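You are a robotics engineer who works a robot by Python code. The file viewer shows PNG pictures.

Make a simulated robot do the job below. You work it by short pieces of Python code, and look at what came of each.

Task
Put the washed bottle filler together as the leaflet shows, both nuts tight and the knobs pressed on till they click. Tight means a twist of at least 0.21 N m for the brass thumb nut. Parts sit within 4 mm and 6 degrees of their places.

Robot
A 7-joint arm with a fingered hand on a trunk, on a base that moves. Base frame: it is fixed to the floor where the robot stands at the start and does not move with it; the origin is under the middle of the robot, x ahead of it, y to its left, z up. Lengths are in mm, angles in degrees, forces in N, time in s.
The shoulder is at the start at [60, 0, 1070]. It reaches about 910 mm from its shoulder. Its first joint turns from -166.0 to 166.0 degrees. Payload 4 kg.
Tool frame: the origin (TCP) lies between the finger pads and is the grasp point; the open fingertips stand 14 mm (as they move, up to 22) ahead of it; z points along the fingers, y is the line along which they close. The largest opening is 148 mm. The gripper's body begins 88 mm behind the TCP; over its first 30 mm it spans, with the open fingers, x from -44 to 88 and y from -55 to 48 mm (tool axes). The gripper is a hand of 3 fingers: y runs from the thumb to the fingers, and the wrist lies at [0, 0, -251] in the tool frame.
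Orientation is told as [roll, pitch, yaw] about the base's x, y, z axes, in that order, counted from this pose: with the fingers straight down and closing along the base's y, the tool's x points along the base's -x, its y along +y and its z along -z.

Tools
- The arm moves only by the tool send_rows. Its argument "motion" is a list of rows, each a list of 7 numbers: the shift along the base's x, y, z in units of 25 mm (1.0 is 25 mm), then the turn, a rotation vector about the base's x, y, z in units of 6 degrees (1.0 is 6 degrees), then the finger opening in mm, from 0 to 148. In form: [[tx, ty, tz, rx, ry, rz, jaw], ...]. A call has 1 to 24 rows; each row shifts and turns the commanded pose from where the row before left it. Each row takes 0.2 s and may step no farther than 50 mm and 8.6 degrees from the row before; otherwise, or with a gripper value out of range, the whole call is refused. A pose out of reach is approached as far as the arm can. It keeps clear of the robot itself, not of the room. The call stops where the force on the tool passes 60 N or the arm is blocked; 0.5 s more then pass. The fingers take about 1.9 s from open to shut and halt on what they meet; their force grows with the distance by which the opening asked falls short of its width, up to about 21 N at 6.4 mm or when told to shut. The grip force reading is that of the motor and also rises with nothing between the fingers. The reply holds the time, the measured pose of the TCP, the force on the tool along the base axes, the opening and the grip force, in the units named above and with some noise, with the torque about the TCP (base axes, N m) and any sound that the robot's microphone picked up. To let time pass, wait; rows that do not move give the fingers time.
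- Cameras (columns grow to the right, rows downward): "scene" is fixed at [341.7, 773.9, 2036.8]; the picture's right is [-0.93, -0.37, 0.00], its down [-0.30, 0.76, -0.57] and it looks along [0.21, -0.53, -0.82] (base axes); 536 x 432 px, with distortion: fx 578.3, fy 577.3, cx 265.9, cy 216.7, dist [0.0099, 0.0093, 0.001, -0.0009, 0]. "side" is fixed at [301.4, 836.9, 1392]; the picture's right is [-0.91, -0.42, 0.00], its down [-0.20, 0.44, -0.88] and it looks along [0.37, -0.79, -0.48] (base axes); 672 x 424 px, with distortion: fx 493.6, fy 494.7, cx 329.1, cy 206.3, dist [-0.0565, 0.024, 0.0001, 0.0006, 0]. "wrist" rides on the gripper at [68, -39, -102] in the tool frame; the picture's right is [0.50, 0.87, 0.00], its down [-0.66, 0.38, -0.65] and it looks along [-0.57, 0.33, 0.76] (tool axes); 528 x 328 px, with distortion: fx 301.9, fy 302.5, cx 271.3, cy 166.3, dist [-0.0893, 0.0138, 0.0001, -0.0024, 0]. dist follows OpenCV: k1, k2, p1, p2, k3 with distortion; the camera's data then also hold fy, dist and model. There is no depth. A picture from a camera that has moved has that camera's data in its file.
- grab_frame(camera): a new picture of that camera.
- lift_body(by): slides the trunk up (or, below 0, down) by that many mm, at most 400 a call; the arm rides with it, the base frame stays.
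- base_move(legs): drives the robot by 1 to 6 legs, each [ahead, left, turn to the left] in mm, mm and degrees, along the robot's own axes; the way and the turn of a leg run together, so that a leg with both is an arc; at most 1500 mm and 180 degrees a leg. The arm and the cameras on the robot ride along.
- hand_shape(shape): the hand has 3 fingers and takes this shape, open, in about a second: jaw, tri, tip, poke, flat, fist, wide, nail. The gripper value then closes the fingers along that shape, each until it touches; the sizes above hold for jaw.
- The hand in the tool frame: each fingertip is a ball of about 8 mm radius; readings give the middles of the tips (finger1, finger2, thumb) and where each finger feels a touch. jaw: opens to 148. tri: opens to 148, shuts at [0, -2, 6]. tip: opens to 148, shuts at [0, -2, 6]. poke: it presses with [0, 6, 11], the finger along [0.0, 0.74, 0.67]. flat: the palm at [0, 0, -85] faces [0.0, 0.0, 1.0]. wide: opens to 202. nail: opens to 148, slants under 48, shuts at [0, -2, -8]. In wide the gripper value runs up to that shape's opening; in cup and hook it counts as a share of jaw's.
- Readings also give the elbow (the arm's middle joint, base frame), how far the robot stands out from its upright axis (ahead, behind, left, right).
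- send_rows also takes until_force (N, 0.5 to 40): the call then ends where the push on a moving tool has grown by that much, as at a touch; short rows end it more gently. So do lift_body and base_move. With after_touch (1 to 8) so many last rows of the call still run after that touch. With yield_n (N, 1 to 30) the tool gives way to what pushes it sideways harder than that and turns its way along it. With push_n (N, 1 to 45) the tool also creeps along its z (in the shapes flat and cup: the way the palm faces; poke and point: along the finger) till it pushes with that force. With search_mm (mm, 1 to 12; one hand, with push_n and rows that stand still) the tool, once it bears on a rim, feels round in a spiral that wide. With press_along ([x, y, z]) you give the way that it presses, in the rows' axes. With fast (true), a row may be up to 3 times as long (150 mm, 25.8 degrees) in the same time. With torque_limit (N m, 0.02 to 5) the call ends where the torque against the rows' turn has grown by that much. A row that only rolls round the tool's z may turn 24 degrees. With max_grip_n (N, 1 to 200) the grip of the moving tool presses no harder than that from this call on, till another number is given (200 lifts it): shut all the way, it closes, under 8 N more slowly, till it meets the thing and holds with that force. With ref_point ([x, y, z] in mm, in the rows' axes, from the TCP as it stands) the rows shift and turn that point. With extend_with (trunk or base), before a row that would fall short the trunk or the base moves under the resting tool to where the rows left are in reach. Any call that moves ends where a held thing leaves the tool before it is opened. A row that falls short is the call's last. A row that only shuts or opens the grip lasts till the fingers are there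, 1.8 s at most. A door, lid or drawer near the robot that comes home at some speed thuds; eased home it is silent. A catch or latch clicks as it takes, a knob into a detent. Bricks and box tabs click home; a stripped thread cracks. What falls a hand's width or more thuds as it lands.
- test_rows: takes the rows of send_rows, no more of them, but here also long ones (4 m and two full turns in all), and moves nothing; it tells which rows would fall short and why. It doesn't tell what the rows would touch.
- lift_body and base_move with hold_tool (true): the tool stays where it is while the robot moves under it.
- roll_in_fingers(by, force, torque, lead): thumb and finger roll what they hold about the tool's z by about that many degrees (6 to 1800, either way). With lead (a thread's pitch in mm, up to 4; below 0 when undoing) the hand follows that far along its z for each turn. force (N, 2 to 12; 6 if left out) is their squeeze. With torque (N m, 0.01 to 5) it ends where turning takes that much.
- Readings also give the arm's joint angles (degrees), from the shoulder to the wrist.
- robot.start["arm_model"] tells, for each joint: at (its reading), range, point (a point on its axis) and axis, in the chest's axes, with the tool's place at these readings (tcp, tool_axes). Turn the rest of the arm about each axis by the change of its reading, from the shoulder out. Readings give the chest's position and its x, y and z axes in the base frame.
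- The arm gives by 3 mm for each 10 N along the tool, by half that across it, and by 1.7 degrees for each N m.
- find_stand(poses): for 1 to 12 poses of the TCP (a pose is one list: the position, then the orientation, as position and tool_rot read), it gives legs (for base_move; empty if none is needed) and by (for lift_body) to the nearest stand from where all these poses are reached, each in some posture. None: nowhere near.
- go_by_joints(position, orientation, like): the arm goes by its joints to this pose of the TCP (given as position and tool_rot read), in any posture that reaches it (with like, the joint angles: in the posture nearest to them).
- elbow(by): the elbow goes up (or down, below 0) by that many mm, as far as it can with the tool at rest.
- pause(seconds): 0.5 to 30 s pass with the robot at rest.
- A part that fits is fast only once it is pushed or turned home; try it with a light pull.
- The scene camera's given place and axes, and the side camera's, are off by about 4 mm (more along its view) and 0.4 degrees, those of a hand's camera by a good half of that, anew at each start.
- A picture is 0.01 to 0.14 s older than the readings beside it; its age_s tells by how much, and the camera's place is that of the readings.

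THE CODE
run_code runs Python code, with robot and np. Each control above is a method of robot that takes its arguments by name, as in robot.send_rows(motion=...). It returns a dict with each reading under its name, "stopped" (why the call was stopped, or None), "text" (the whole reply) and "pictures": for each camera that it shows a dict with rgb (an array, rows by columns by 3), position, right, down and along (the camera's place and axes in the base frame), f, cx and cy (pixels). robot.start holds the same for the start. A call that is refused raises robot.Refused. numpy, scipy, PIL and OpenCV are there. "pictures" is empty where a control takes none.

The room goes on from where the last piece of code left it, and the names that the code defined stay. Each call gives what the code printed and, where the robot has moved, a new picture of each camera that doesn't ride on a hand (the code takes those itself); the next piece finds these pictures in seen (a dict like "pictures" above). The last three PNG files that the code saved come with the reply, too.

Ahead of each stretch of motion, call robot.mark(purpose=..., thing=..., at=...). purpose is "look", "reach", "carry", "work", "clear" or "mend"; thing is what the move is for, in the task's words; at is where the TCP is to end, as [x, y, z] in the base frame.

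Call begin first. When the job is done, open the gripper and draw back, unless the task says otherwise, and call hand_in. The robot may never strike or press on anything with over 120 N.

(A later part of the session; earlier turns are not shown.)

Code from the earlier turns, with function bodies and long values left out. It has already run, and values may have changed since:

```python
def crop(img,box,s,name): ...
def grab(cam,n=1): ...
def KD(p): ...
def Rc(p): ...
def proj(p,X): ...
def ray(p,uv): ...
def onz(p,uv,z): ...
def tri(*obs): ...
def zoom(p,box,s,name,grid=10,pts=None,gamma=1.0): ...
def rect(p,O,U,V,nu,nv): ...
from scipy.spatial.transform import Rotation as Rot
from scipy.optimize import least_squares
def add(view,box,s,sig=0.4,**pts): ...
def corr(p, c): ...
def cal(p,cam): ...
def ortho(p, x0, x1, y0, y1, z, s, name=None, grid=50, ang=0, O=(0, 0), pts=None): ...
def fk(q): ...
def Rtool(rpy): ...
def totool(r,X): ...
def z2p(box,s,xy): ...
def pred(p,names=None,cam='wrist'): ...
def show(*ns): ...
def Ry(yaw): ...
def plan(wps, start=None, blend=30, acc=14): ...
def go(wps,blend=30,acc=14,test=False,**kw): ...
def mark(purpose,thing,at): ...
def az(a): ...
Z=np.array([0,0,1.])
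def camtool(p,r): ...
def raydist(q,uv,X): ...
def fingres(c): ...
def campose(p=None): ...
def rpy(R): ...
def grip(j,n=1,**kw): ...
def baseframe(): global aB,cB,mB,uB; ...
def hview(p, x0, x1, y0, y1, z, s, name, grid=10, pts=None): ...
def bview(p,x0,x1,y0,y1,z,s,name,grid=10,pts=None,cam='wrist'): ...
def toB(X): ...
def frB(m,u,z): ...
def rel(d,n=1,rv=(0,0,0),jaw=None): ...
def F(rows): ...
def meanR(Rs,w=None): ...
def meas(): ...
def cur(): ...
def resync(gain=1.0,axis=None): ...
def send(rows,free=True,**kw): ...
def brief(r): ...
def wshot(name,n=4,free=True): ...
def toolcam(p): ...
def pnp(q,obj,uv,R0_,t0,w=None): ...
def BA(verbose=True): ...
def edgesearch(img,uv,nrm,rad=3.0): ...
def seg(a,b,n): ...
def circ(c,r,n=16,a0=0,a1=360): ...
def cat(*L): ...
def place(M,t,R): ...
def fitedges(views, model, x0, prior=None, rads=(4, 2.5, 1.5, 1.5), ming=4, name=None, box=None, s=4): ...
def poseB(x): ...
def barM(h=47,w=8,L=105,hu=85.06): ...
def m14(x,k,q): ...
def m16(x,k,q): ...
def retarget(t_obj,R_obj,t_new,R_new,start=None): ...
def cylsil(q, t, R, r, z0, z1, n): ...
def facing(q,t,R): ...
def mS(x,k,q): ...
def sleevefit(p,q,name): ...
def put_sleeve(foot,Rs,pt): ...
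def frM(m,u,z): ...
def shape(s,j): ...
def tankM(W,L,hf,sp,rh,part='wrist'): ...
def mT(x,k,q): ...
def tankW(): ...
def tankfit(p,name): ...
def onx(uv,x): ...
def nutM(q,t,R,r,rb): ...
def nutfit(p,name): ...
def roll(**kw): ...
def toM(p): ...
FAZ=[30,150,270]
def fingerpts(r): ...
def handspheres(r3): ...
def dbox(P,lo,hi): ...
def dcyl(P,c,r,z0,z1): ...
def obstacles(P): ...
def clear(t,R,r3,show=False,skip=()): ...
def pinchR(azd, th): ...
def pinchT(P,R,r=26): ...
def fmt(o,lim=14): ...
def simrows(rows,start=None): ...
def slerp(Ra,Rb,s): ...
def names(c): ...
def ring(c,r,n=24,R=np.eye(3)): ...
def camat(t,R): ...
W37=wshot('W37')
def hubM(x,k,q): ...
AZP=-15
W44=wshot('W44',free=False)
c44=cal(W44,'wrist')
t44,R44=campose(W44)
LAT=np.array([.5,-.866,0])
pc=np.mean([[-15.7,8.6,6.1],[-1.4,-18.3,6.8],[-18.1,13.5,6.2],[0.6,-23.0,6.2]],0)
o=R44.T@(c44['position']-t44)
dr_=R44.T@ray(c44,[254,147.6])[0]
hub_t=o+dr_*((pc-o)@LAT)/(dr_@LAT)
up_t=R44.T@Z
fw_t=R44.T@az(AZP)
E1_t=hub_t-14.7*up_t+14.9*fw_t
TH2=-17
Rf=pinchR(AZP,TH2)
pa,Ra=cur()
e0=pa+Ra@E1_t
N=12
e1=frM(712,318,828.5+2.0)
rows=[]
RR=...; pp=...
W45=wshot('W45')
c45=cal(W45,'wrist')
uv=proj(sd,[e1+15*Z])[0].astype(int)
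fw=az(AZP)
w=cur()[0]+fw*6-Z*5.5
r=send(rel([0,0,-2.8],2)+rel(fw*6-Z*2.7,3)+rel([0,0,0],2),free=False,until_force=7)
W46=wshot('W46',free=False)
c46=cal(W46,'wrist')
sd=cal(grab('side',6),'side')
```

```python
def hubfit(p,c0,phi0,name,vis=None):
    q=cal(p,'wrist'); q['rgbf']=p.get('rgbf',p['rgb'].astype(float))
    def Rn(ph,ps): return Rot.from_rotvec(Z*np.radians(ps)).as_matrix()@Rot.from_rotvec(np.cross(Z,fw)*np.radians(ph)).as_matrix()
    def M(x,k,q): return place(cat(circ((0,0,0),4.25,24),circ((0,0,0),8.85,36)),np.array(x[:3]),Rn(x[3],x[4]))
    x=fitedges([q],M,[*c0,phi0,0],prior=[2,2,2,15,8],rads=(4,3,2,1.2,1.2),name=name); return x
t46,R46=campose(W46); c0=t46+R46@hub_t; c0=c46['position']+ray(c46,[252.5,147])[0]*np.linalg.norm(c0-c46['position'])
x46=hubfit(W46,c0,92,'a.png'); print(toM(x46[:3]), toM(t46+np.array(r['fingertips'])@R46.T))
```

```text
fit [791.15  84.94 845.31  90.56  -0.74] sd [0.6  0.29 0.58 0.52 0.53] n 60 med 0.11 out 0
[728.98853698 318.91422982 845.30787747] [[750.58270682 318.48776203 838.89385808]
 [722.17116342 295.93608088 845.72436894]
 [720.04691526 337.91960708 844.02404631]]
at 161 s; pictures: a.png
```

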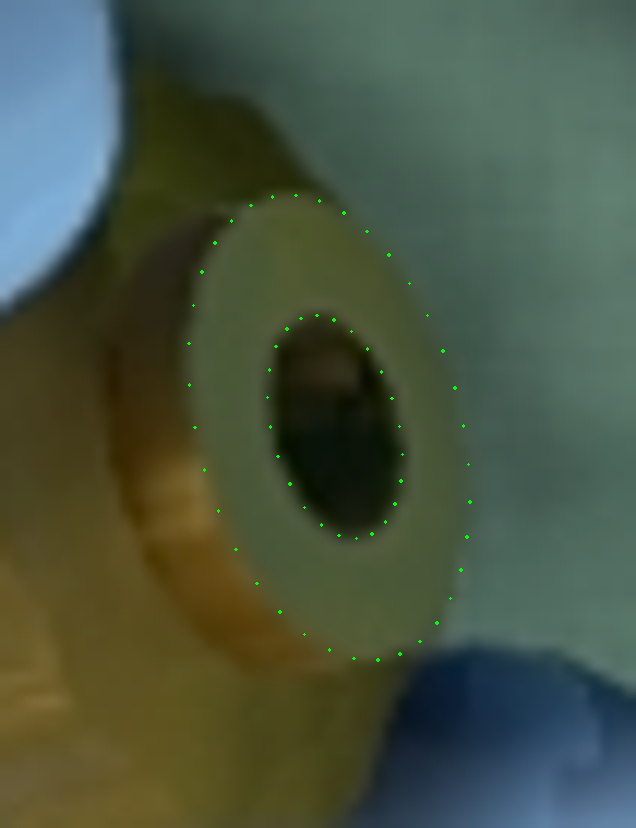

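```python
pc=np.array([-10.7,-5.9,5.5]); pa,Ra=cur(); P0=pa+Ra@pc; Rb=pinchR(AZP,-3); rows=[]; pp,RR=pa,Ra
for k in range(1,7):
    s=k/6; D=np.radians(38*s); P=P0+fw*(-1.5*np.cos(D)+15*np.sin(D)+1.5+1.0*min(1,2*s))+Z*(15*np.cos(D)+1.5*np.sin(D)-15); R=slerp(Ra,Rb,s); p=P-R@pc
    rows.append([*((p-pp)/25),*(np.degrees(Rot.from_matrix(R@RR.T).as_rotvec())/6),25]); pp,RR=p,R
mark('mend','fallen brass thumb nut',pp); r=send(rows,free=False,until_force=7); print(r['text'])
W47=wshot('W47',free=False); c47=cal(W47,'wrist')
zoom(c47,(165,65,315,215),6,'a.png',grid=10,gamma=.8)
sd=cal(grab('side',6),'side'); zoom(sd,(uv[0]-35,uv[1]-40,uv[0]+35,uv[1]+20),14,'b.png',grid=0,gamma=.8)
```

```text
t 162.6 pos [804.5, 80.9, 847.1] rot [-1.5, -2.3, -164.9] F [-0.9, -0.5, 0.8] T [0.03, 0.06, 0.0] w 32.5 gf 5.0
   | touch: [-, [-17.2, 7.2, 4.4], [-2.5, -18.4, 6.1]]
t: 162.6
position: [804.5, 80.9, 847.1]
tool_rot: [-1.5, -2.3, -164.9]
ft_force: [-0.9, -0.5, 0.8]
torque: [0.03, 0.06, 0.0]
grip_width: 32.5
grasp_force: 5.0
shape: tip
fingertips: [[15.3, 8.9, 2.4], [-20.6, 10.8, 4.8], [-0.2, -24.0, 6.1]]
touch: [-, [-17.2, 7.2, 4.4], [-2.5, -18.4, 6.1]]
joint angles: [-10.1, 55.3, -5.4, 80.8, 6.6, 47.0, 60.8]
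elbow: [571.1, 132.0, 1300.3]
joints allow a turn about the tool's z of: [140.0, -270.0]
trunk travel left (down, up): [-577.0, 13.0]
robot x, y, heading: [219.3, 184.6, -16.5]
stands out: [659.0, 335.0, 317.0, 310.0]
chest position: [220.6, 187.3, 1141.0]
chest axes: [[0.9595, -0.2818, -0.0001], [0.2818, 0.9595, -0.0002], [0.0001, 0.0001, 1.0]]
at 163 s; pictures: scene, side, a.png, b.png
```

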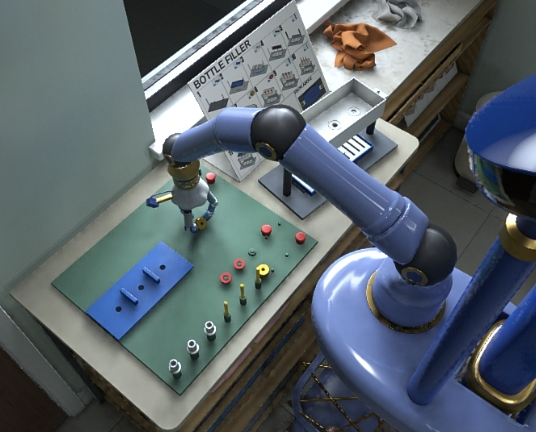

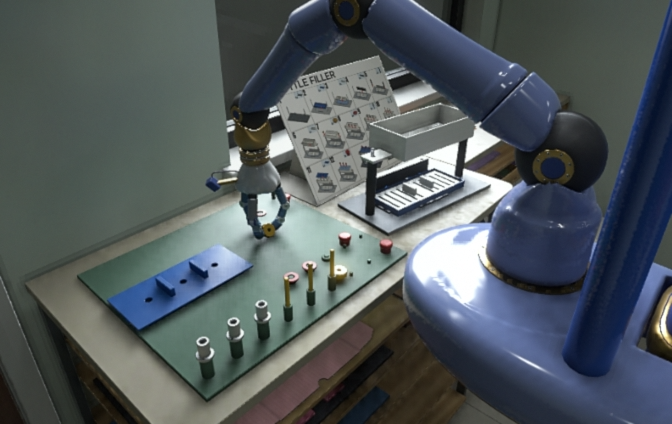

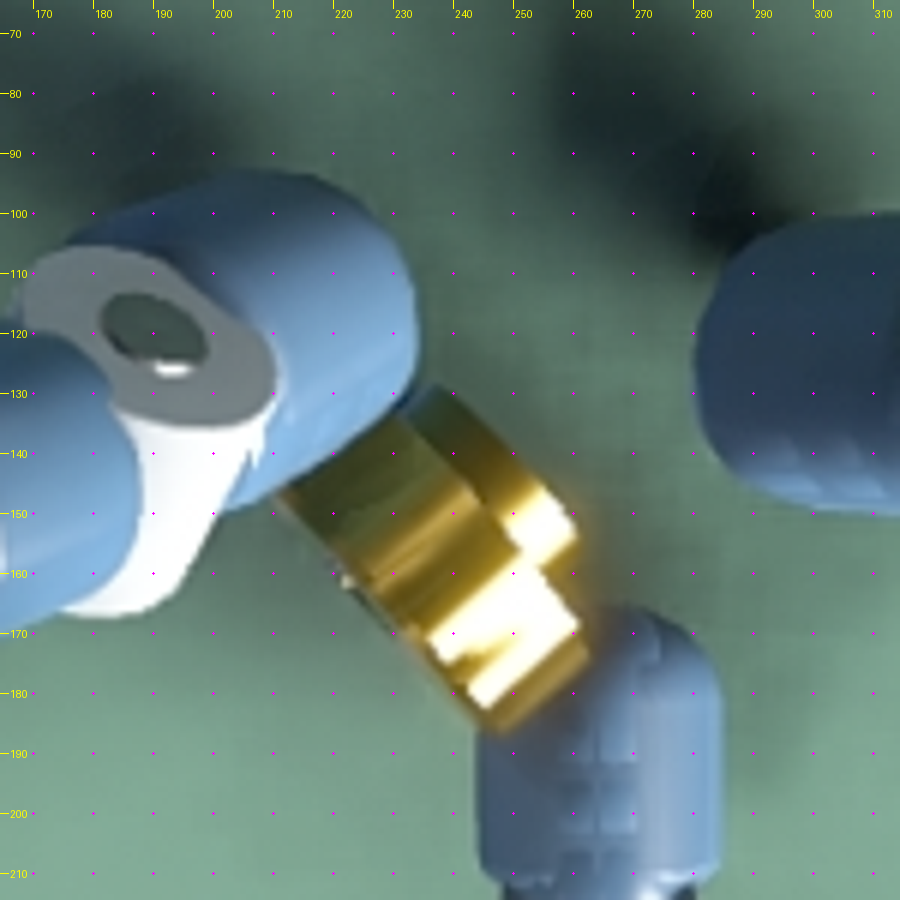

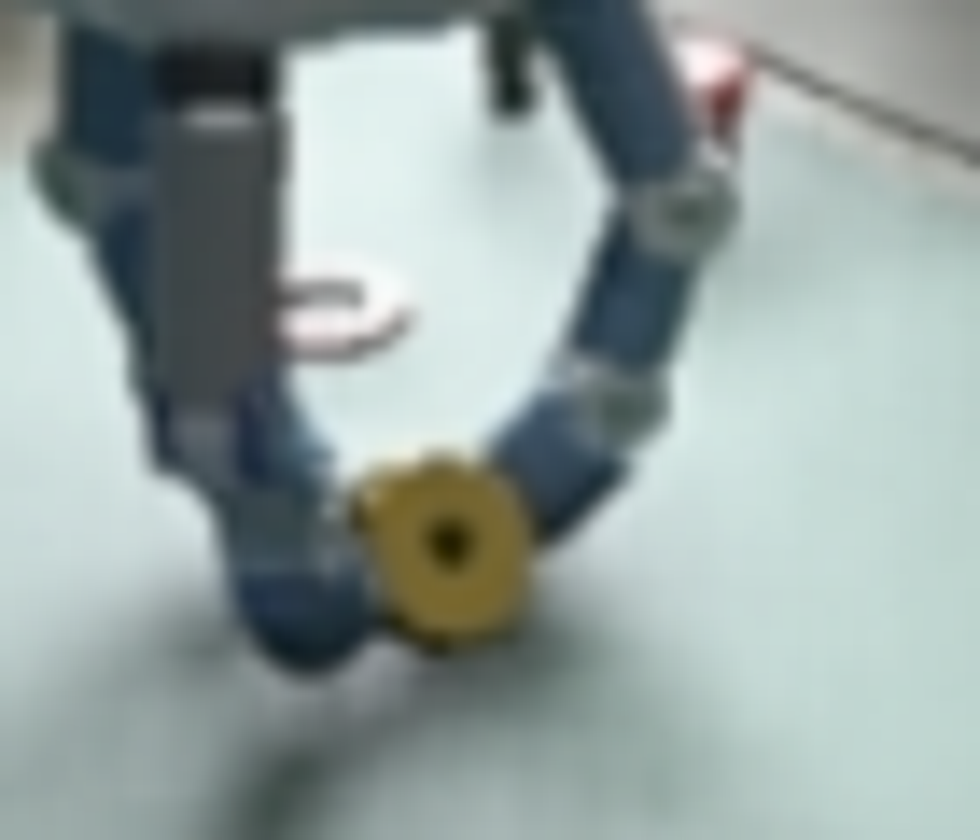

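```python
pa,Ra=cur(); Rv=pinchR(AZP,0); P0=pa+Ra@pc; rows=[]; pp,RR=pa,Ra
for k,(h,v) in enumerate([(2.5,-1.3),(4.6,-2.7),(7.2,-3.3),(9.4,-4.0)]):
    R=slerp(Ra,Rv,(k+1)/4); p=P0+fw*h+Z*v-R@pc
    rows.append([*((p-pp)/25),*(np.degrees(Rot.from_matrix(R@RR.T).as_rotvec())/6),25]); pp,RR=p,R
rows+=rel([0,0,0],1,jaw=40)+rel(-fw*3+Z*1.0,1,jaw=46)+rel(-fw*5+Z*1,1,jaw=46)
mark('mend','fallen brass thumb nut',pp-8*fw+2*Z); r=send(rows,free=False); print(r['text'])
W48=wshot('W48',free=False); c48=cal(W48,'wrist')
zoom(c48,(185,65,335,215),6,'a.png',grid=10,gamma=.8)
```

```text
t 165.1 pos [807.3, 80.4, 843.6] rot [-0.1, 0.2, -165.0] F [0.2, 0.5, 0.8] T [0.0, 0.01, 0.01] w 46.2 gf 0.0
t: 165.1
position: [807.3, 80.4, 843.6]
tool_rot: [-0.1, 0.2, -165.0]
ft_force: [0.2, 0.5, 0.8]
torque: [0.0, 0.01, 0.01]
grip_width: 46.2
grasp_force: 0.0
shape: tip
fingertips: [[26.6, 15.0, 5.8], [-27.5, 16.2, 6.8], [0.0, -31.1, 6.0]]
joint angles: [-10.2, 54.0, -5.4, 84.1, 6.8, 42.1, 60.6]
elbow: [570.2, 137.0, 1310.6]
joints allow a turn about the tool's z of: [140.0, -280.0]
trunk travel left (down, up): [-577.0, 13.0]
robot x, y, heading: [219.3, 184.6, -16.5]
stands out: [663.0, 335.0, 317.0, 310.0]
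chest position: [220.7, 187.2, 1141.0]
chest axes: [[0.9595, -0.2818, -0.0002], [0.2818, 0.9595, -0.0001], [0.0002, 0.0, 1.0]]
at 165 s; pictures: scene, side, a.png
```

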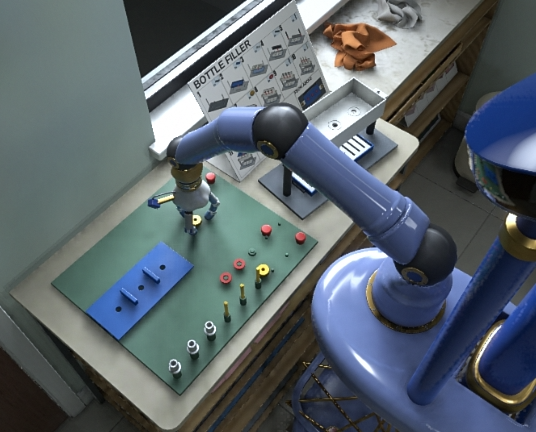

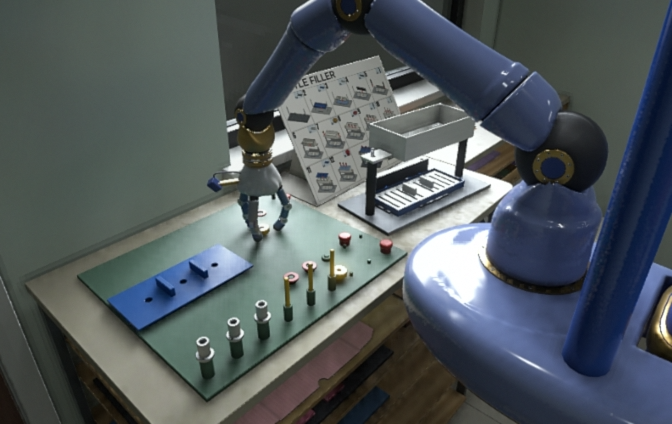

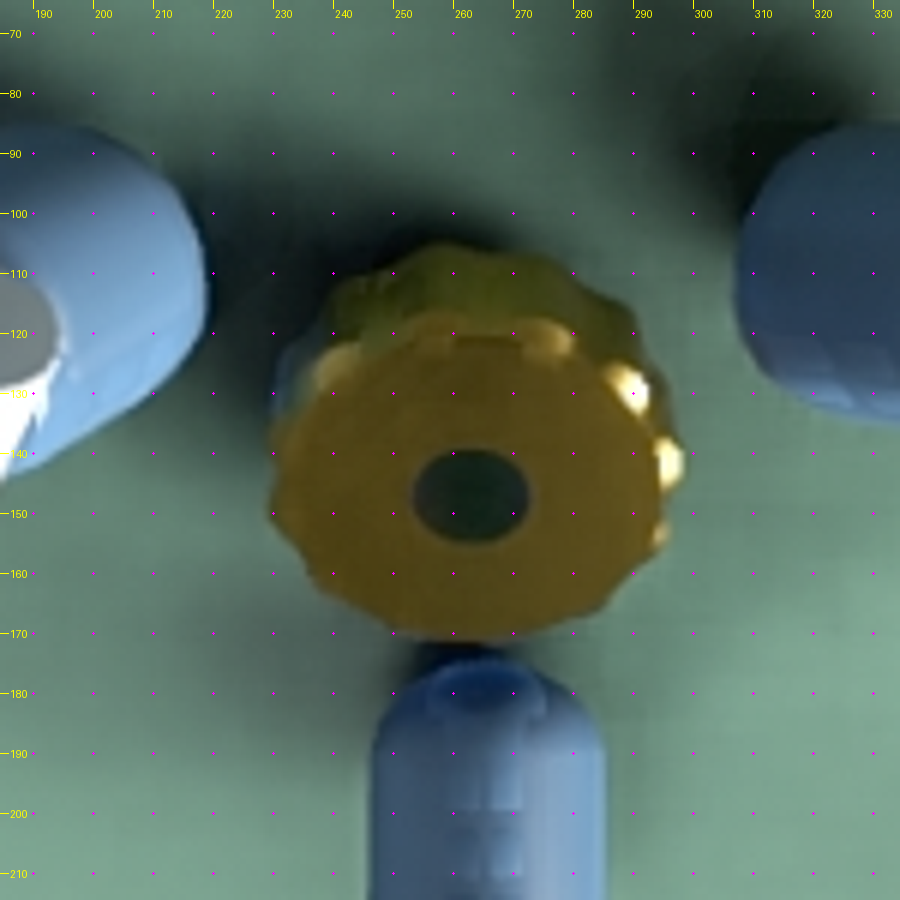

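```python
W48['rgbf']=W48.get('rgbf',W48['rgb'].astype(float))
nt,nR=nutfit(W48,'a.png'); t48,R48=campose(W48); print(nt,t48)
sd=cal(grab('side',10),'side'); uv=proj(sd,[t48+35*Z])[0].astype(int); box=(uv[0]-40,uv[1]-35,uv[0]+40,uv[1]+35)
pts=[t48+R48@np.array([np.cos(np.radians(a))*q_[0],np.sin(np.radians(a))*q_[0],q_[1]]) for a in FAZ for q_ in fingerpts(31)]
zoom(sd,box,14,'b.png',grid=5,gamma=.8,pts=proj(sd,pts)); zoom(c48,(0,60,528,328),2.6,'c.png',grid=10,gamma=.8,pts=proj(c48,pts))
```

```text
fit [807.37  80.59 844.47   0.94  -0.57] sd [0.4  0.39 0.72 0.79 0.75] n 44 med 0.16 out 0
top-tcp [ 0.17  0.2  -0.13]
[807.37499162  80.59485291 844.46572034] [807.2081397   80.38999416 844.59437643]
at 165 s; pictures: a.png, b.png, c.png
```

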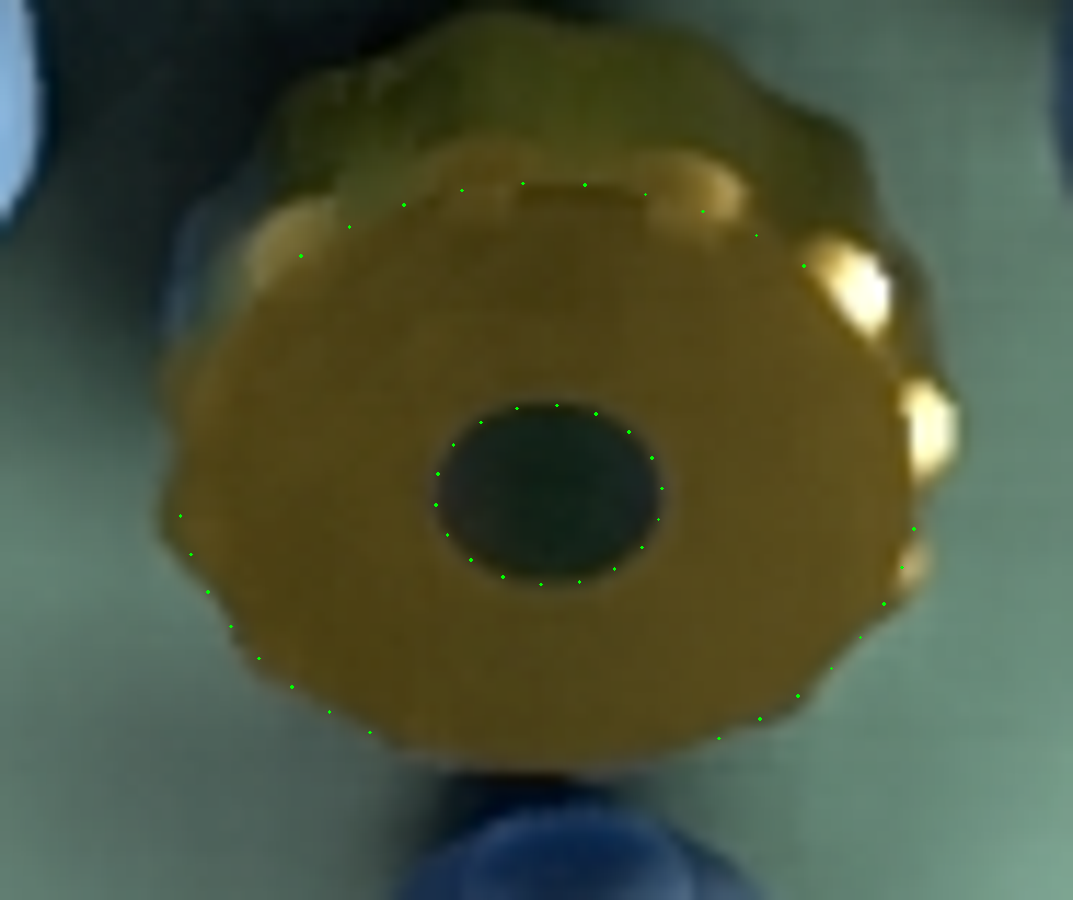

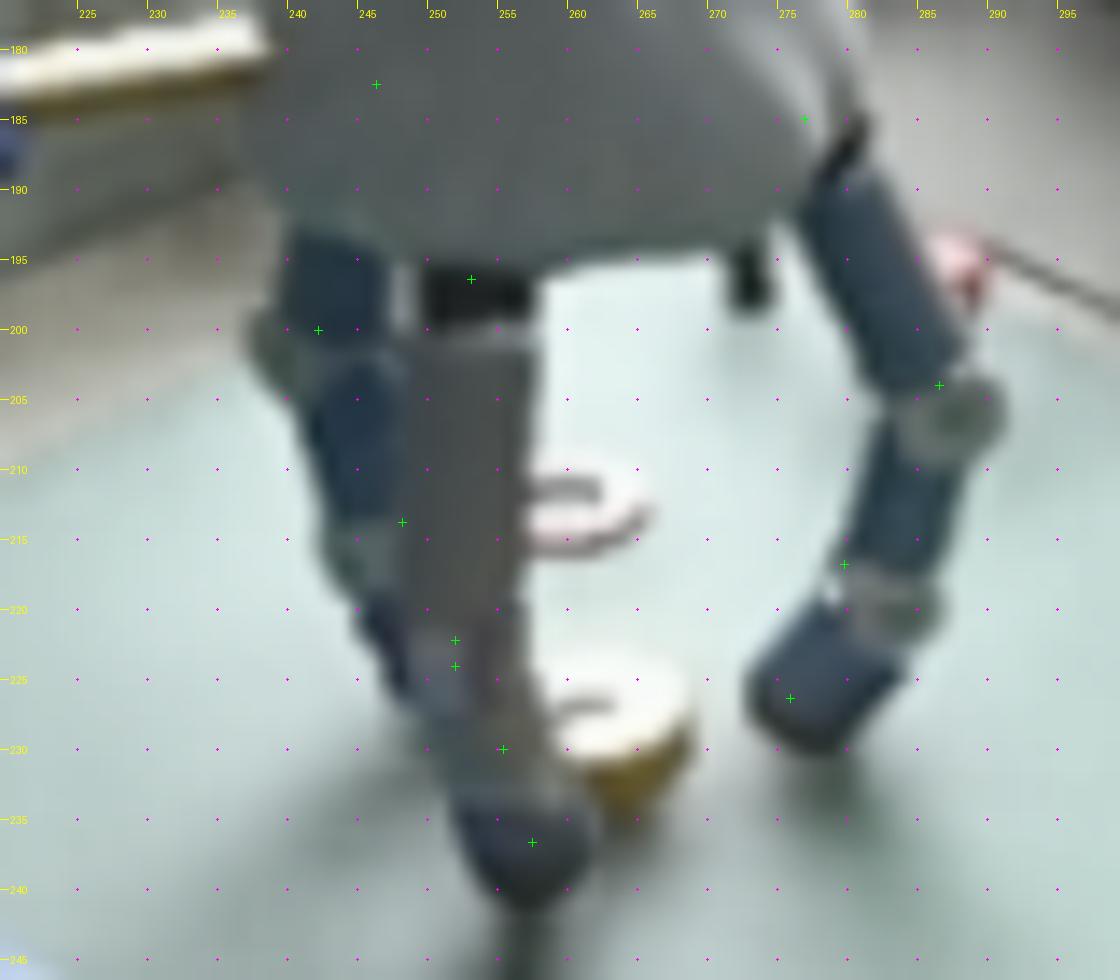

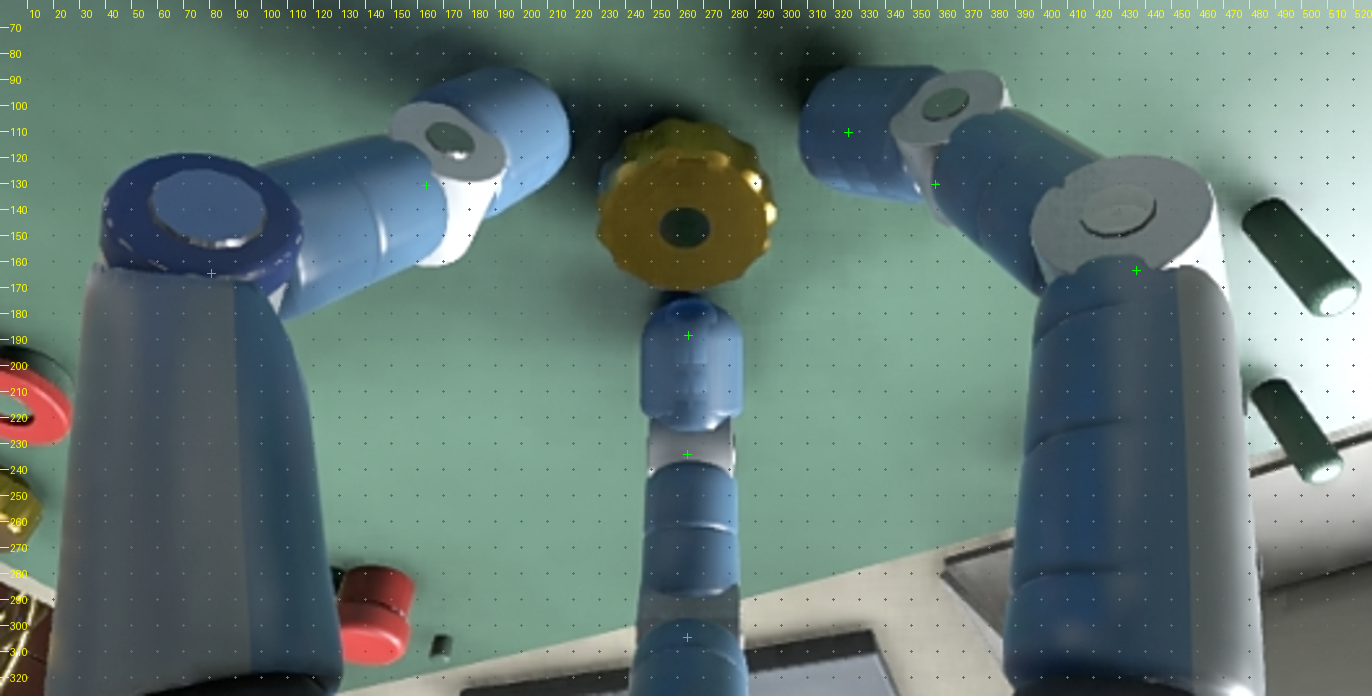

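```python
def fpt(a,r,z,w): e=np.array([np.cos(np.radians(a)),np.sin(np.radians(a)),0]); return e*r+np.array([-e[1],e[0],0])*w+[0,0,z]
off=np.array([276.3,226.6])-proj(sd,[t48+R48@fpt(150,31.5,6,0)])[0]; print(off)
for nm,uw,us in (('DIP',[363,99],[283.5,220.3]),('PIP',[429.5,141],[287.7,206.3])):
    for sg in (1,-1):
        f=lambda x:np.r_[(proj(c48,[t48+R48@fpt(30,x[0],x[1],-x[2])])[0]-uw),(proj(sd,[t48+R48@fpt(150,x[0],x[1],sg*x[2])])[0]+off-us)*2]
        s_=least_squares(f,[45,-20,8]); print(nm,sg,s_.x.round(1),s_.fun.round(2))
def jw(p,uv,w,a=30):
    t,R=campose(p); q=cal(p,'wrist'); o=R.T@(q['position']-t); d=R.T@ray(q,uv)[0]; n=fpt(a,0,0,1); X=o+d*(w-o@n)/(d@n); return np.array([X@fpt(a,1,0,0),X[2]]).round(1)
for w in (-7,-8,-9,-10): print(w,jw(W48,[363,99],w),jw(W48,[429.5,141],w),'| r23',jw(W37,[346,105.5],w),jw(W37,[411.5,144],w))
```

```text
[0.13141408 0.23237033]
DIP 1 [ 46.1 -11.6   8.6] [-0.04  0.04  0.17  0.03]
DIP -1 [46.6 -4.1  3.7] [ 0.72 -0.15 -2.12  0.45]
PIP 1 [ 56.5 -43.8   8.9] [-0.03  0.02  0.16  0.01]
PIP -1 [ 58.1 -37.1   2.4] [ 0.29 -0.04 -1.09  0.44]
-7 [46.2 -9.1] [ 57.  -41.8] | r23 [39.8 -8.2] [ 52.5 -40.3]
-8 [ 46.2 -10.6] [ 56.7 -42.9] | r23 [39.9 -9.8] [ 52.4 -41.3]
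-9 [ 46.1 -12.2] [ 56.5 -43.9] | r23 [ 39.9 -11.3] [ 52.2 -42.4]
-10 [ 46.  -13.7] [ 56.3 -44.9] | r23 [ 40.  -12.9] [ 52.1 -43.4]
at 165 s; pictures: none, as the robot has not moved
```

```python
def fingerpts(r):
    return np.array([[r,6],[np.interp(r,[8,23.25,31,82],[27.5,39.9,46.1,82]),np.interp(r,[8,23.25,31,82],[-8.5,-10.7,-11.6,-17])],[np.interp(r,[8,23.25,31,82],[44,52.3,56.5,76]),np.interp(r,[8,23.25,31,82],[-38.5,-42,-43.8,-50])],[38,-92]])
def handspheres(r3):
    S=[];L=[]
    for k,(a,r) in enumerate(zip(FAZ,r3)):
        f=fingerpts(r); e=np.array([np.cos(np.radians(a)),np.sin(np.radians(a)),0])
        for i,(r0,r1,n) in enumerate([(7.5,9.5,8),(9.5,10,12),(10.5,10.5,12)]):
            for s in np.linspace(0,1,n):
                q_=f[i]*(1-s)+f[i+1]*s; S.append([*(e*q_[0]+[0,0,q_[1]]),r0*(1-s)+r1*s]); L.append(f'f{k}s{i}')
        for w in (-3.5,3.5): S.append([*fpt(a,r+.5,14.3,w),1.2]); L.append(f'f{k}nail')
    for z in (-94,-110,-130):
        for a in range(0,360,15): S.append([42*np.cos(np.radians(a)),42*np.sin(np.radians(a)),z,6]); L.append('body')
    for z in (-160,-190,-220,-251): S.append([0,0,z,44]); L.append('wrist')
    S.append([68,-39,-108,22]); L.append('cam')
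    return np.array(S),np.array(L)
def wallclear(t,R,r,side=1):
    S,L=handspheres([r]*3); P=t+S[:,:3]@R.T-cB; B=np.c_[P@mB,P@uB*side,P[:,2]+cB[2]]
    c=dbox(B,(-55.2,116,960),(54.2,119.7,1023))-S[:,3]; return round(float(c.min()),1)
pL=np.array([627.3,-88.0,0])
for zt in (1007,991.5): print(zt,[(y,wallclear(pL+zt*Z,Ry(-206+y),20.5),wallclear(pL+zt*Z,Ry(-206+y),24)) for y in (0,8,12,16,20,24)])
mark('reach','brass thumb nut',t48+1.3*Z)
r=send(rel([0,0,1.3],1,jaw=36)+rel([0,0,0],1,jaw=14)+rel([0,0,0],1,jaw=14),max_grip_n=9); print(r['text'])
```

```text
1007 [(0, 10.2, 9.1), (8, 5.6, 4.1), (12, 3.4, 1.9), (16, 1.4, -0.2), (20, -0.5, -2.1), (24, -2.1, -3.8)]
991.5 [(0, 6.8, 5.9), (8, 1.4, 0.3), (12, -1.0, -2.3), (16, -3.3, -4.6), (20, -5.5, -6.6), (24, -7.3, -8.5)]
t 166.4 pos [806.6, 80.9, 846.0] rot [-0.1, 0.2, -165.0] F [-0.5, -0.3, 0.8] T [0.01, -0.03, 0.01] w 28.3 gf 9.3
   | mean force: [-0.28, -0.1, 0.0]
   | touch: [[12.1, 5.9, 4.9], [-11.8, 8.4, 5.2], [0.4, -14.7, 5.0]]
t: 166.4
position: [806.6, 80.9, 846.0]
tool_rot: [-0.1, 0.2, -165.0]
ft_force: [-0.5, -0.3, 0.8]
mean force: [-0.28, -0.1, 0.0]
torque: [0.01, -0.03, 0.01]
grip_width: 28.3
grasp_force: 9.3
shape: tip
fingertips: [[18.1, 9.2, 4.9], [-16.7, 9.6, 5.7], [0.5, -20.0, 4.2]]
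touch: [[12.1, 5.9, 4.9], [-11.8, 8.4, 5.2], [0.4, -14.7, 5.0]]
joint angles: [-10.3, 53.9, -5.4, 84.1, 6.8, 42.2, 60.6]
elbow: [570.2, 137.0, 1310.6]
joints allow a turn about the tool's z of: [140.0, -280.0]
trunk travel left (down, up): [-577.0, 13.0]
robot x, y, heading: [219.3, 184.6, -16.5]
stands out: [657.0, 335.0, 317.0, 310.0]
chest position: [220.7, 187.2, 1141.0]
chest axes: [[0.9595, -0.2818, -0.0002], [0.2818, 0.9595, -0.0001], [0.0002, 0.0, 1.0]]
at 166 s; pictures: scene, side
```

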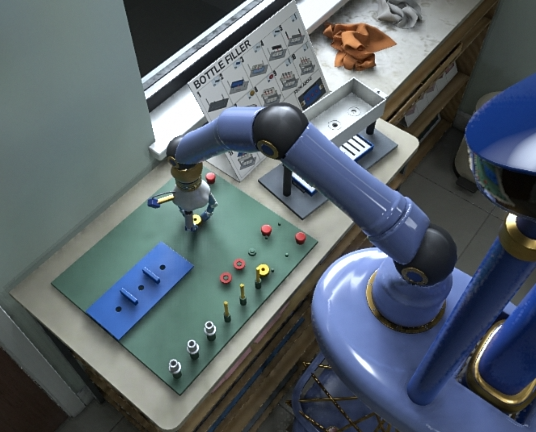

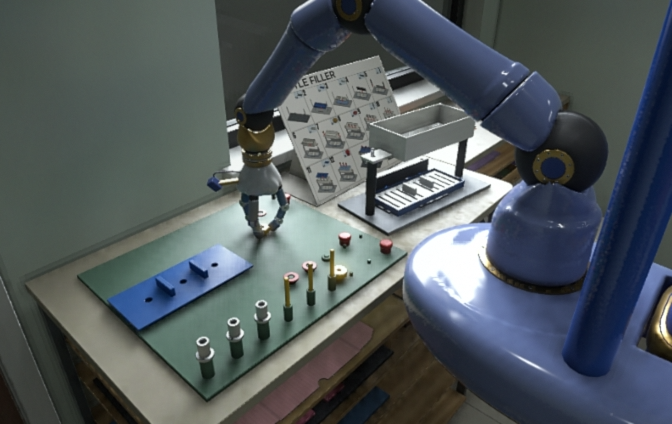

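```python
pa,Ra=cur(); hov=pL+1042*Z
wps=[(pa+50*Z,None,None,25),(pL+(pa-pL)*[.33,.33,0]+1045*Z,-185,None,45),(hov,-191,None,35)]
rows=plan(wps,blend=[35,60]); print(len(rows),min(wallclear(p,R,20.5) for p,R,j in simrows(rows)))
mark('carry','brass thumb nut',hov); r=send(rows)
W49=wshot('W49'); c49=cal(W49,'wrist')
nt,nR=nutfit(W49,'a.png')
zoom(c49,(150,20,400,200),5,'b.png',grid=10,gamma=.8,pts=proj(c49,np.r_[ring(pL+991.8*Z,4,8),[pL+973.3*Z]]))
```

```text
11 20.4
t 169.0 pos [627.4, -87.9, 1042.7] rot [0.0, 0.4, 169.2] F [-0.5, 0.6, -0.3] T [0.0, 0.01, -0.02] w 28.0 gf 9.1
   | touch: [[13.5, 7.0, 5.0], [-12.2, 8.0, 5.2], [0.5, -15.1, 5.9]]
   track err [-0.  -0.6  1. ] [0.03 0.27 0.16]
fit [ 627.45  -88.43 1042.21    0.39    0.3 ] sd [0.48 0.16 0.67 0.69 0.83] n 44 med 0.12 out 0
top-tcp [ 0.16  0.   -0.58]
at 169 s; pictures: scene, side, a.png, b.png
```

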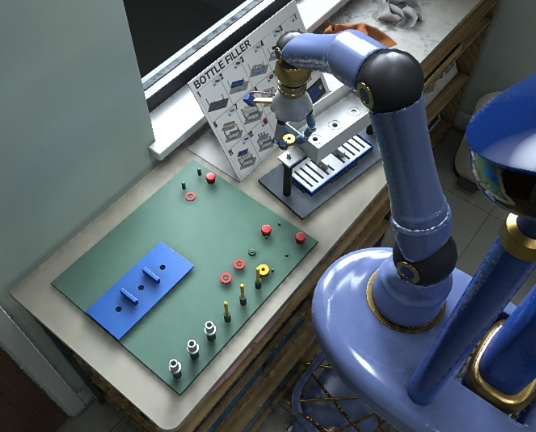

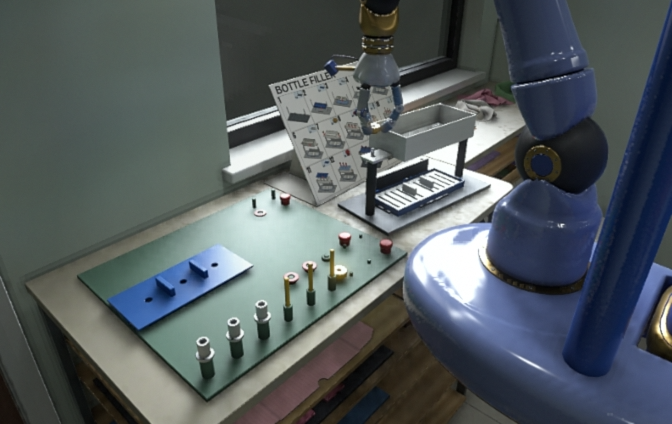

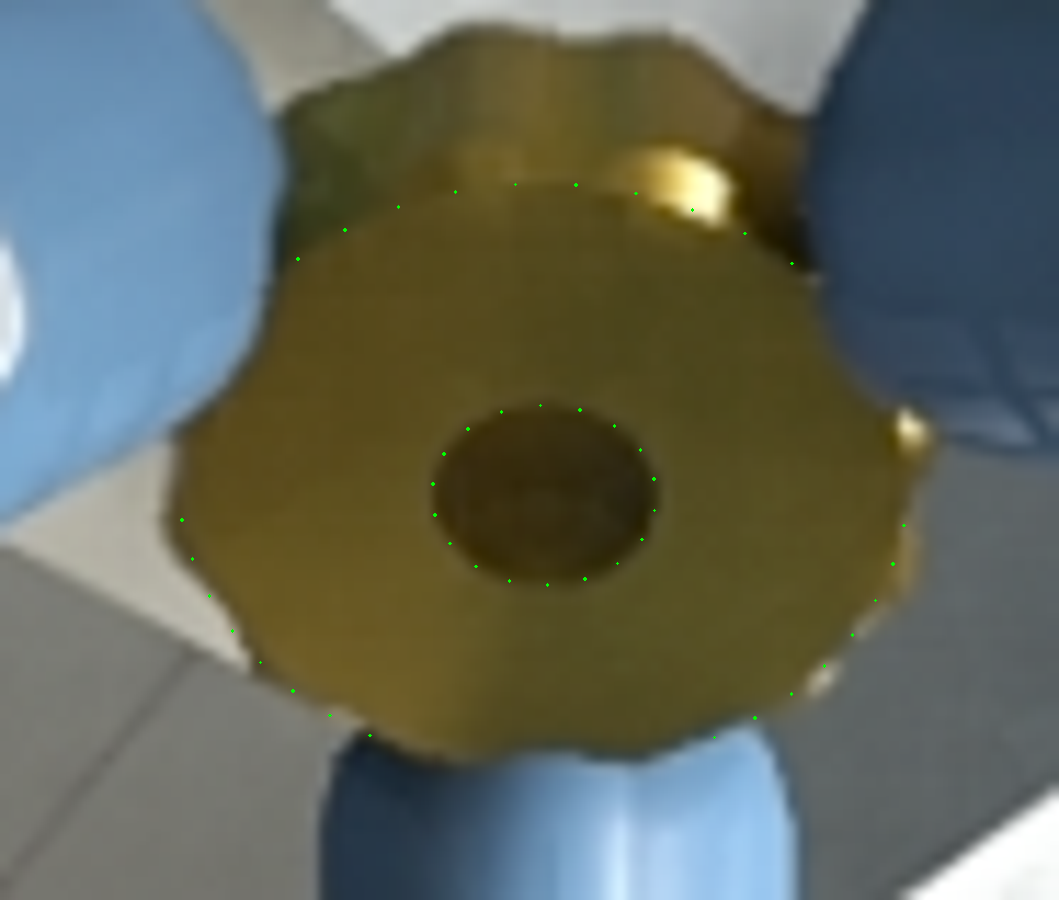

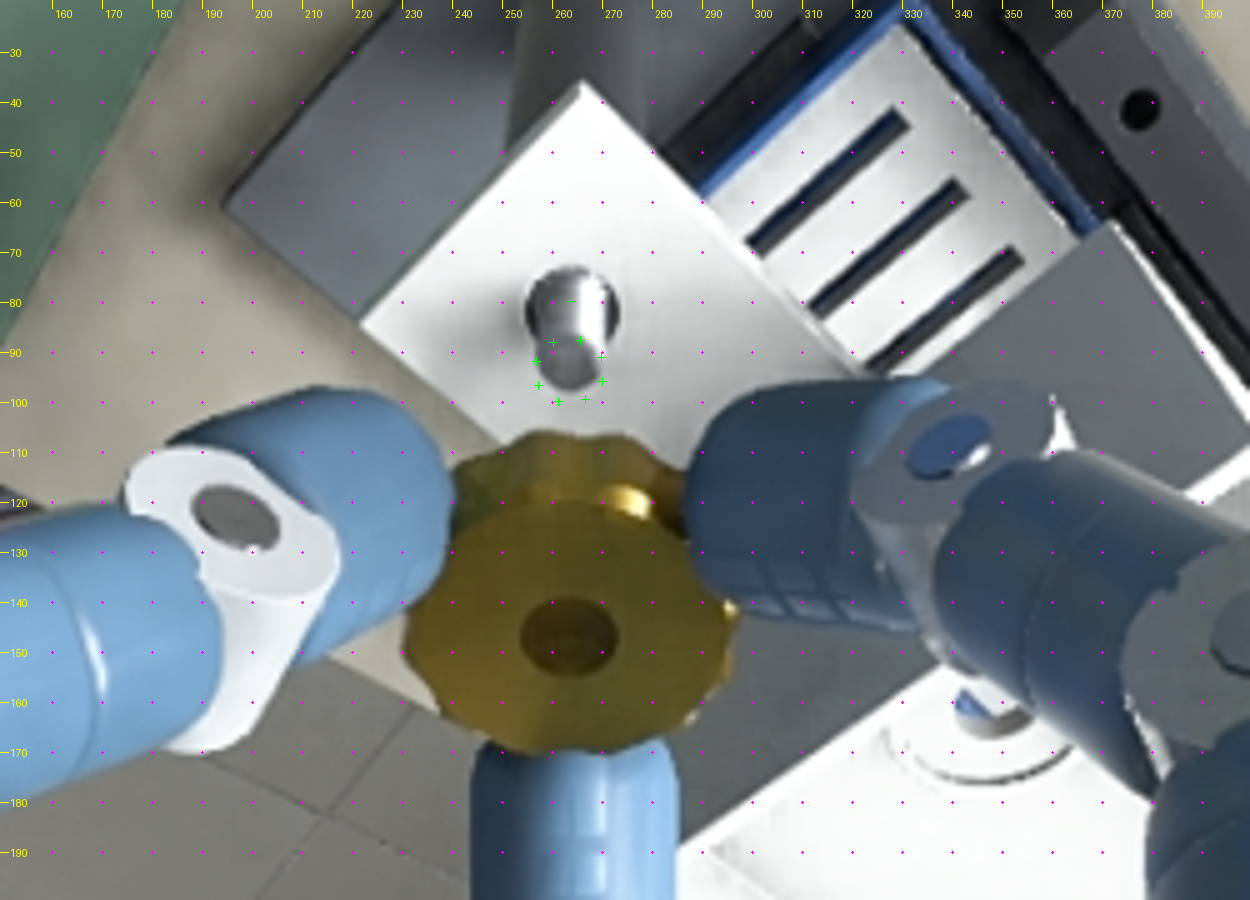

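```python
zoom(c49,(245,65,285,105),20,'b.png',grid=5,gamma=1.0)
pt=onz(c49,[263.3,92.4],991.8); t49=campose(W49)[0]; nb=nt-nR@[0,0,14.7]; print(pt,nb)
d=np.r_[(pt-nb)[:2],991.8+3-nb[2]]; print(d)
pa,Ra=cur(); rows=plan([(pa+d,Ry(-191),None,20)],acc=10)
mark('carry','brass thumb nut',pa+d-6*Z); send(rows)
r=send(rel([0,0,-3],2)+rel([0,0,-7],7),until_force=3); print(r['text'])
W50=wshot('W50',free=False); nt2,nR2=nutfit(W50,'a.png')
```

```text
[628.09262236 -87.63743675 991.8       ] [ 627.3699059   -88.33060074 1027.51374685]
[  0.72271646   0.69316399 -32.71374685]
t 170.0 pos [627.2, -87.4, 1009.7] rot [0.1, 0.0, 169.1] F [0.8, -0.6, -0.7] T [0.03, 0.03, -0.01] w 28.0 gf 9.3
   | touch: [[13.2, 6.3, 4.8], [-12.4, 6.8, 4.9], [-0.3, -15.5, 5.4]]
   track err [-1.  -1.   0.3] [0.06 0.05 0.12]
t 171.5 pos [629.3, -87.7, 1005.5] rot [0.1, 0.1, 169.1] F [-0.3, -0.5, 0.7] T [0.0, 0.01, 0.02] w 28.0 gf 9.3
   | touch: [[13.0, 7.3, 4.8], [-12.3, 7.0, 5.5], [0.1, -15.2, 4.8]]
   | stopped in row 5: the force on the tool changed by as much as was asked; the commanded pose now lies on the row's line, as far along as the tool got
t: 171.5
position: [629.3, -87.7, 1005.5]
tool_rot: [0.1, 0.1, 169.1]
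ft_force: [-0.3, -0.5, 0.7]
torque: [0.0, 0.01, 0.02]
grip_width: 28.0
grasp_force: 9.3
shape: tip
fingertips: [[17.0, 10.4, 4.9], [-16.7, 9.6, 5.7], [0.3, -20.2, 5.7]]
touch: [[13.0, 7.3, 4.8], [-12.3, 7.0, 5.5], [0.1, -15.2, 4.8]]
joint angles: [5.4, 23.8, -17.6, 107.2, 9.1, 50.2, 57.1]
elbow: [425.5, 99.3, 1434.3]
joints allow a turn about the tool's z of: [160.0, -290.0]
trunk travel left (down, up): [-577.0, 13.0]
robot x, y, heading: [219.3, 184.6, -16.5]
stands out: [560.0, 335.0, 316.0, 310.0]
chest position: [220.5, 187.2, 1141.0]
chest axes: [[0.9595, -0.2818, 0.0], [0.2818, 0.9595, -0.0001], [0.0, 0.0001, 1.0]]
stopped in row 5: the force on the tool changed by as much as was asked; the commanded pose now lies on the row's line, as far along as the tool got
fit [ 630.56  -87.16 1008.05   -0.33   -2.4 ] sd [0.65 0.21 0.88 0.7  0.94] n 44 med 0.2 out 0
top-tcp [1.95 0.68 2.13]
at 172 s; pictures: scene, side, b.png, a.png
```

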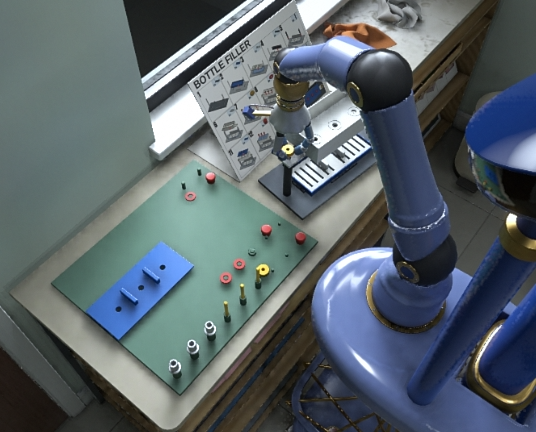

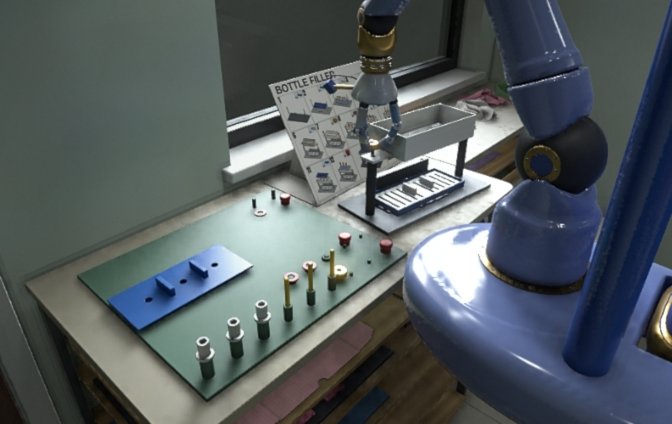

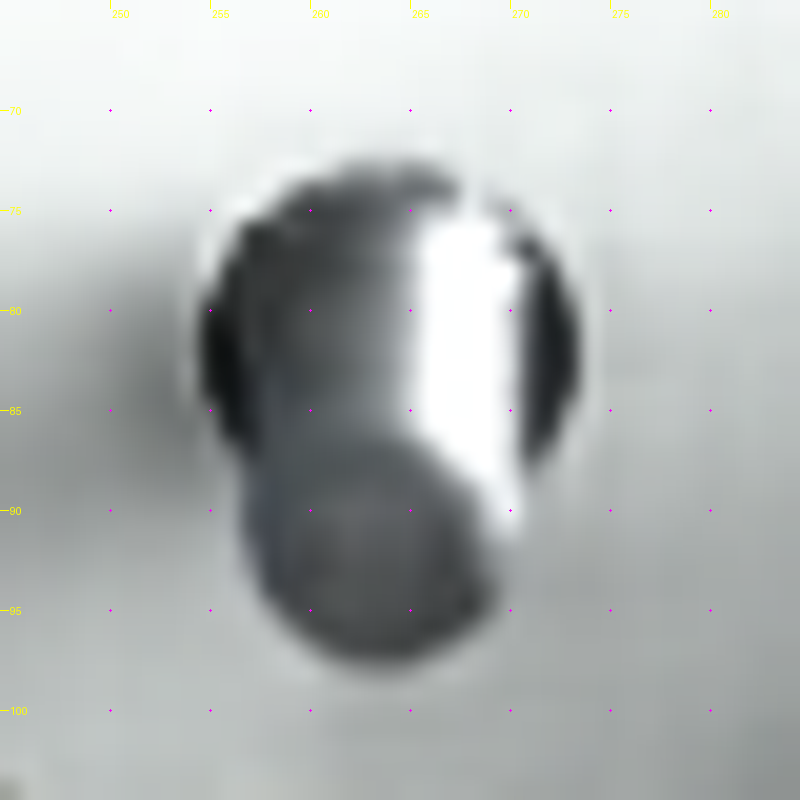

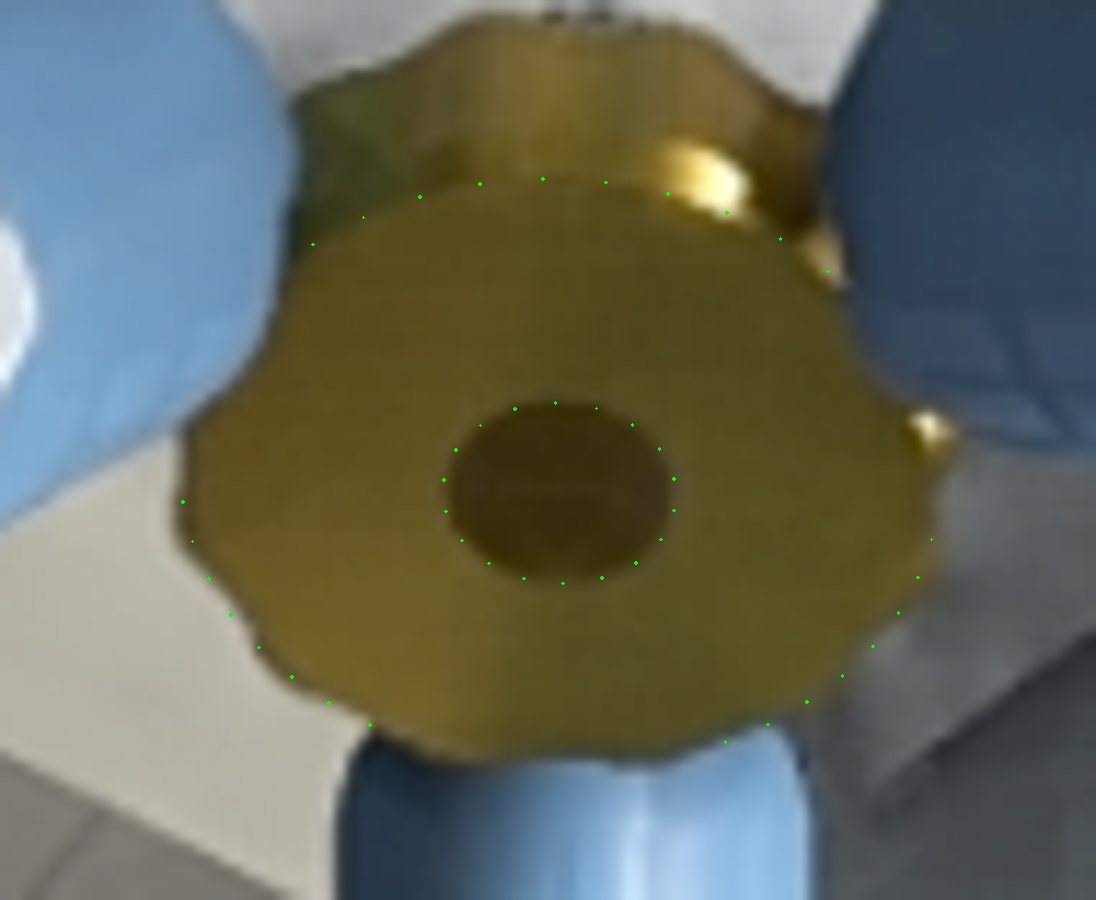

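```python
mark('work','brass thumb nut',cur()[0])
r=send(rel([0,0,0],2)+rel([0,0,0],3,rv=(0,0,-30))+rel([0,0,0],2),push_n=4); print(r['text'])
W51=wshot('W51',free=False); nt2,nR2=nutfit(W51,'a.png')
sd=cal(grab('side',8),'side'); uv=proj(sd,[pL+995*Z])[0].astype(int); zoom(sd,(uv[0]-30,uv[1]-30,uv[0]+30,uv[1]+20),18,'b.png',grid=5,gamma=.9,pts=proj(sd,[pL+991.8*Z,pL+973.3*Z]))
```

```text
t 173.2 pos [626.7, -86.2, 1001.5] rot [0.0, 0.0, 138.8] F [0.0, 0.3, -0.5] T [0.03, 0.03, -0.01] w 28.8 gf 8.7
   | mean force: [-0.42, -0.81, -0.71]
   | touch: [[13.1, 7.0, 5.1], [-12.5, 7.6, 4.9], [-0.4, -13.5, 5.5]]
t: 173.2
position: [626.7, -86.2, 1001.5]
tool_rot: [0.0, 0.0, 138.8]
ft_force: [0.0, 0.3, -0.5]
mean force: [-0.42, -0.81, -0.71]
torque: [0.03, 0.03, -0.01]
grip_width: 28.8
grasp_force: 8.7
shape: tip
fingertips: [[17.0, 10.4, 4.9], [-18.7, 10.0, 5.3], [0.1, -19.5, 4.6]]
touch: [[13.1, 7.0, 5.1], [-12.5, 7.6, 4.9], [-0.4, -13.5, 5.5]]
joint angles: [0.5, 25.2, -24.0, 107.6, 13.0, 49.8, 83.9]
elbow: [438.5, 105.1, 1431.8]
joints allow a turn about the tool's z of: [130.0, -320.0]
trunk travel left (down, up): [-577.0, 13.0]
robot x, y, heading: [219.3, 184.6, -16.5]
stands out: [577.0, 335.0, 316.0, 310.0]
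chest position: [220.5, 187.1, 1141.0]
chest axes: [[0.9595, -0.2818, -0.0001], [0.2818, 0.9595, 0.0], [0.0001, 0.0, 1.0]]
fit [ 628.57  -88.17 1003.8    -1.07   -3.08] sd [0.84 0.2  1.11 0.75 1.07] n 44 med 0.26 out 0
top-tcp [ 1.71 -0.78  2.47]
at 173 s; pictures: scene, side, a.png, b.png
```

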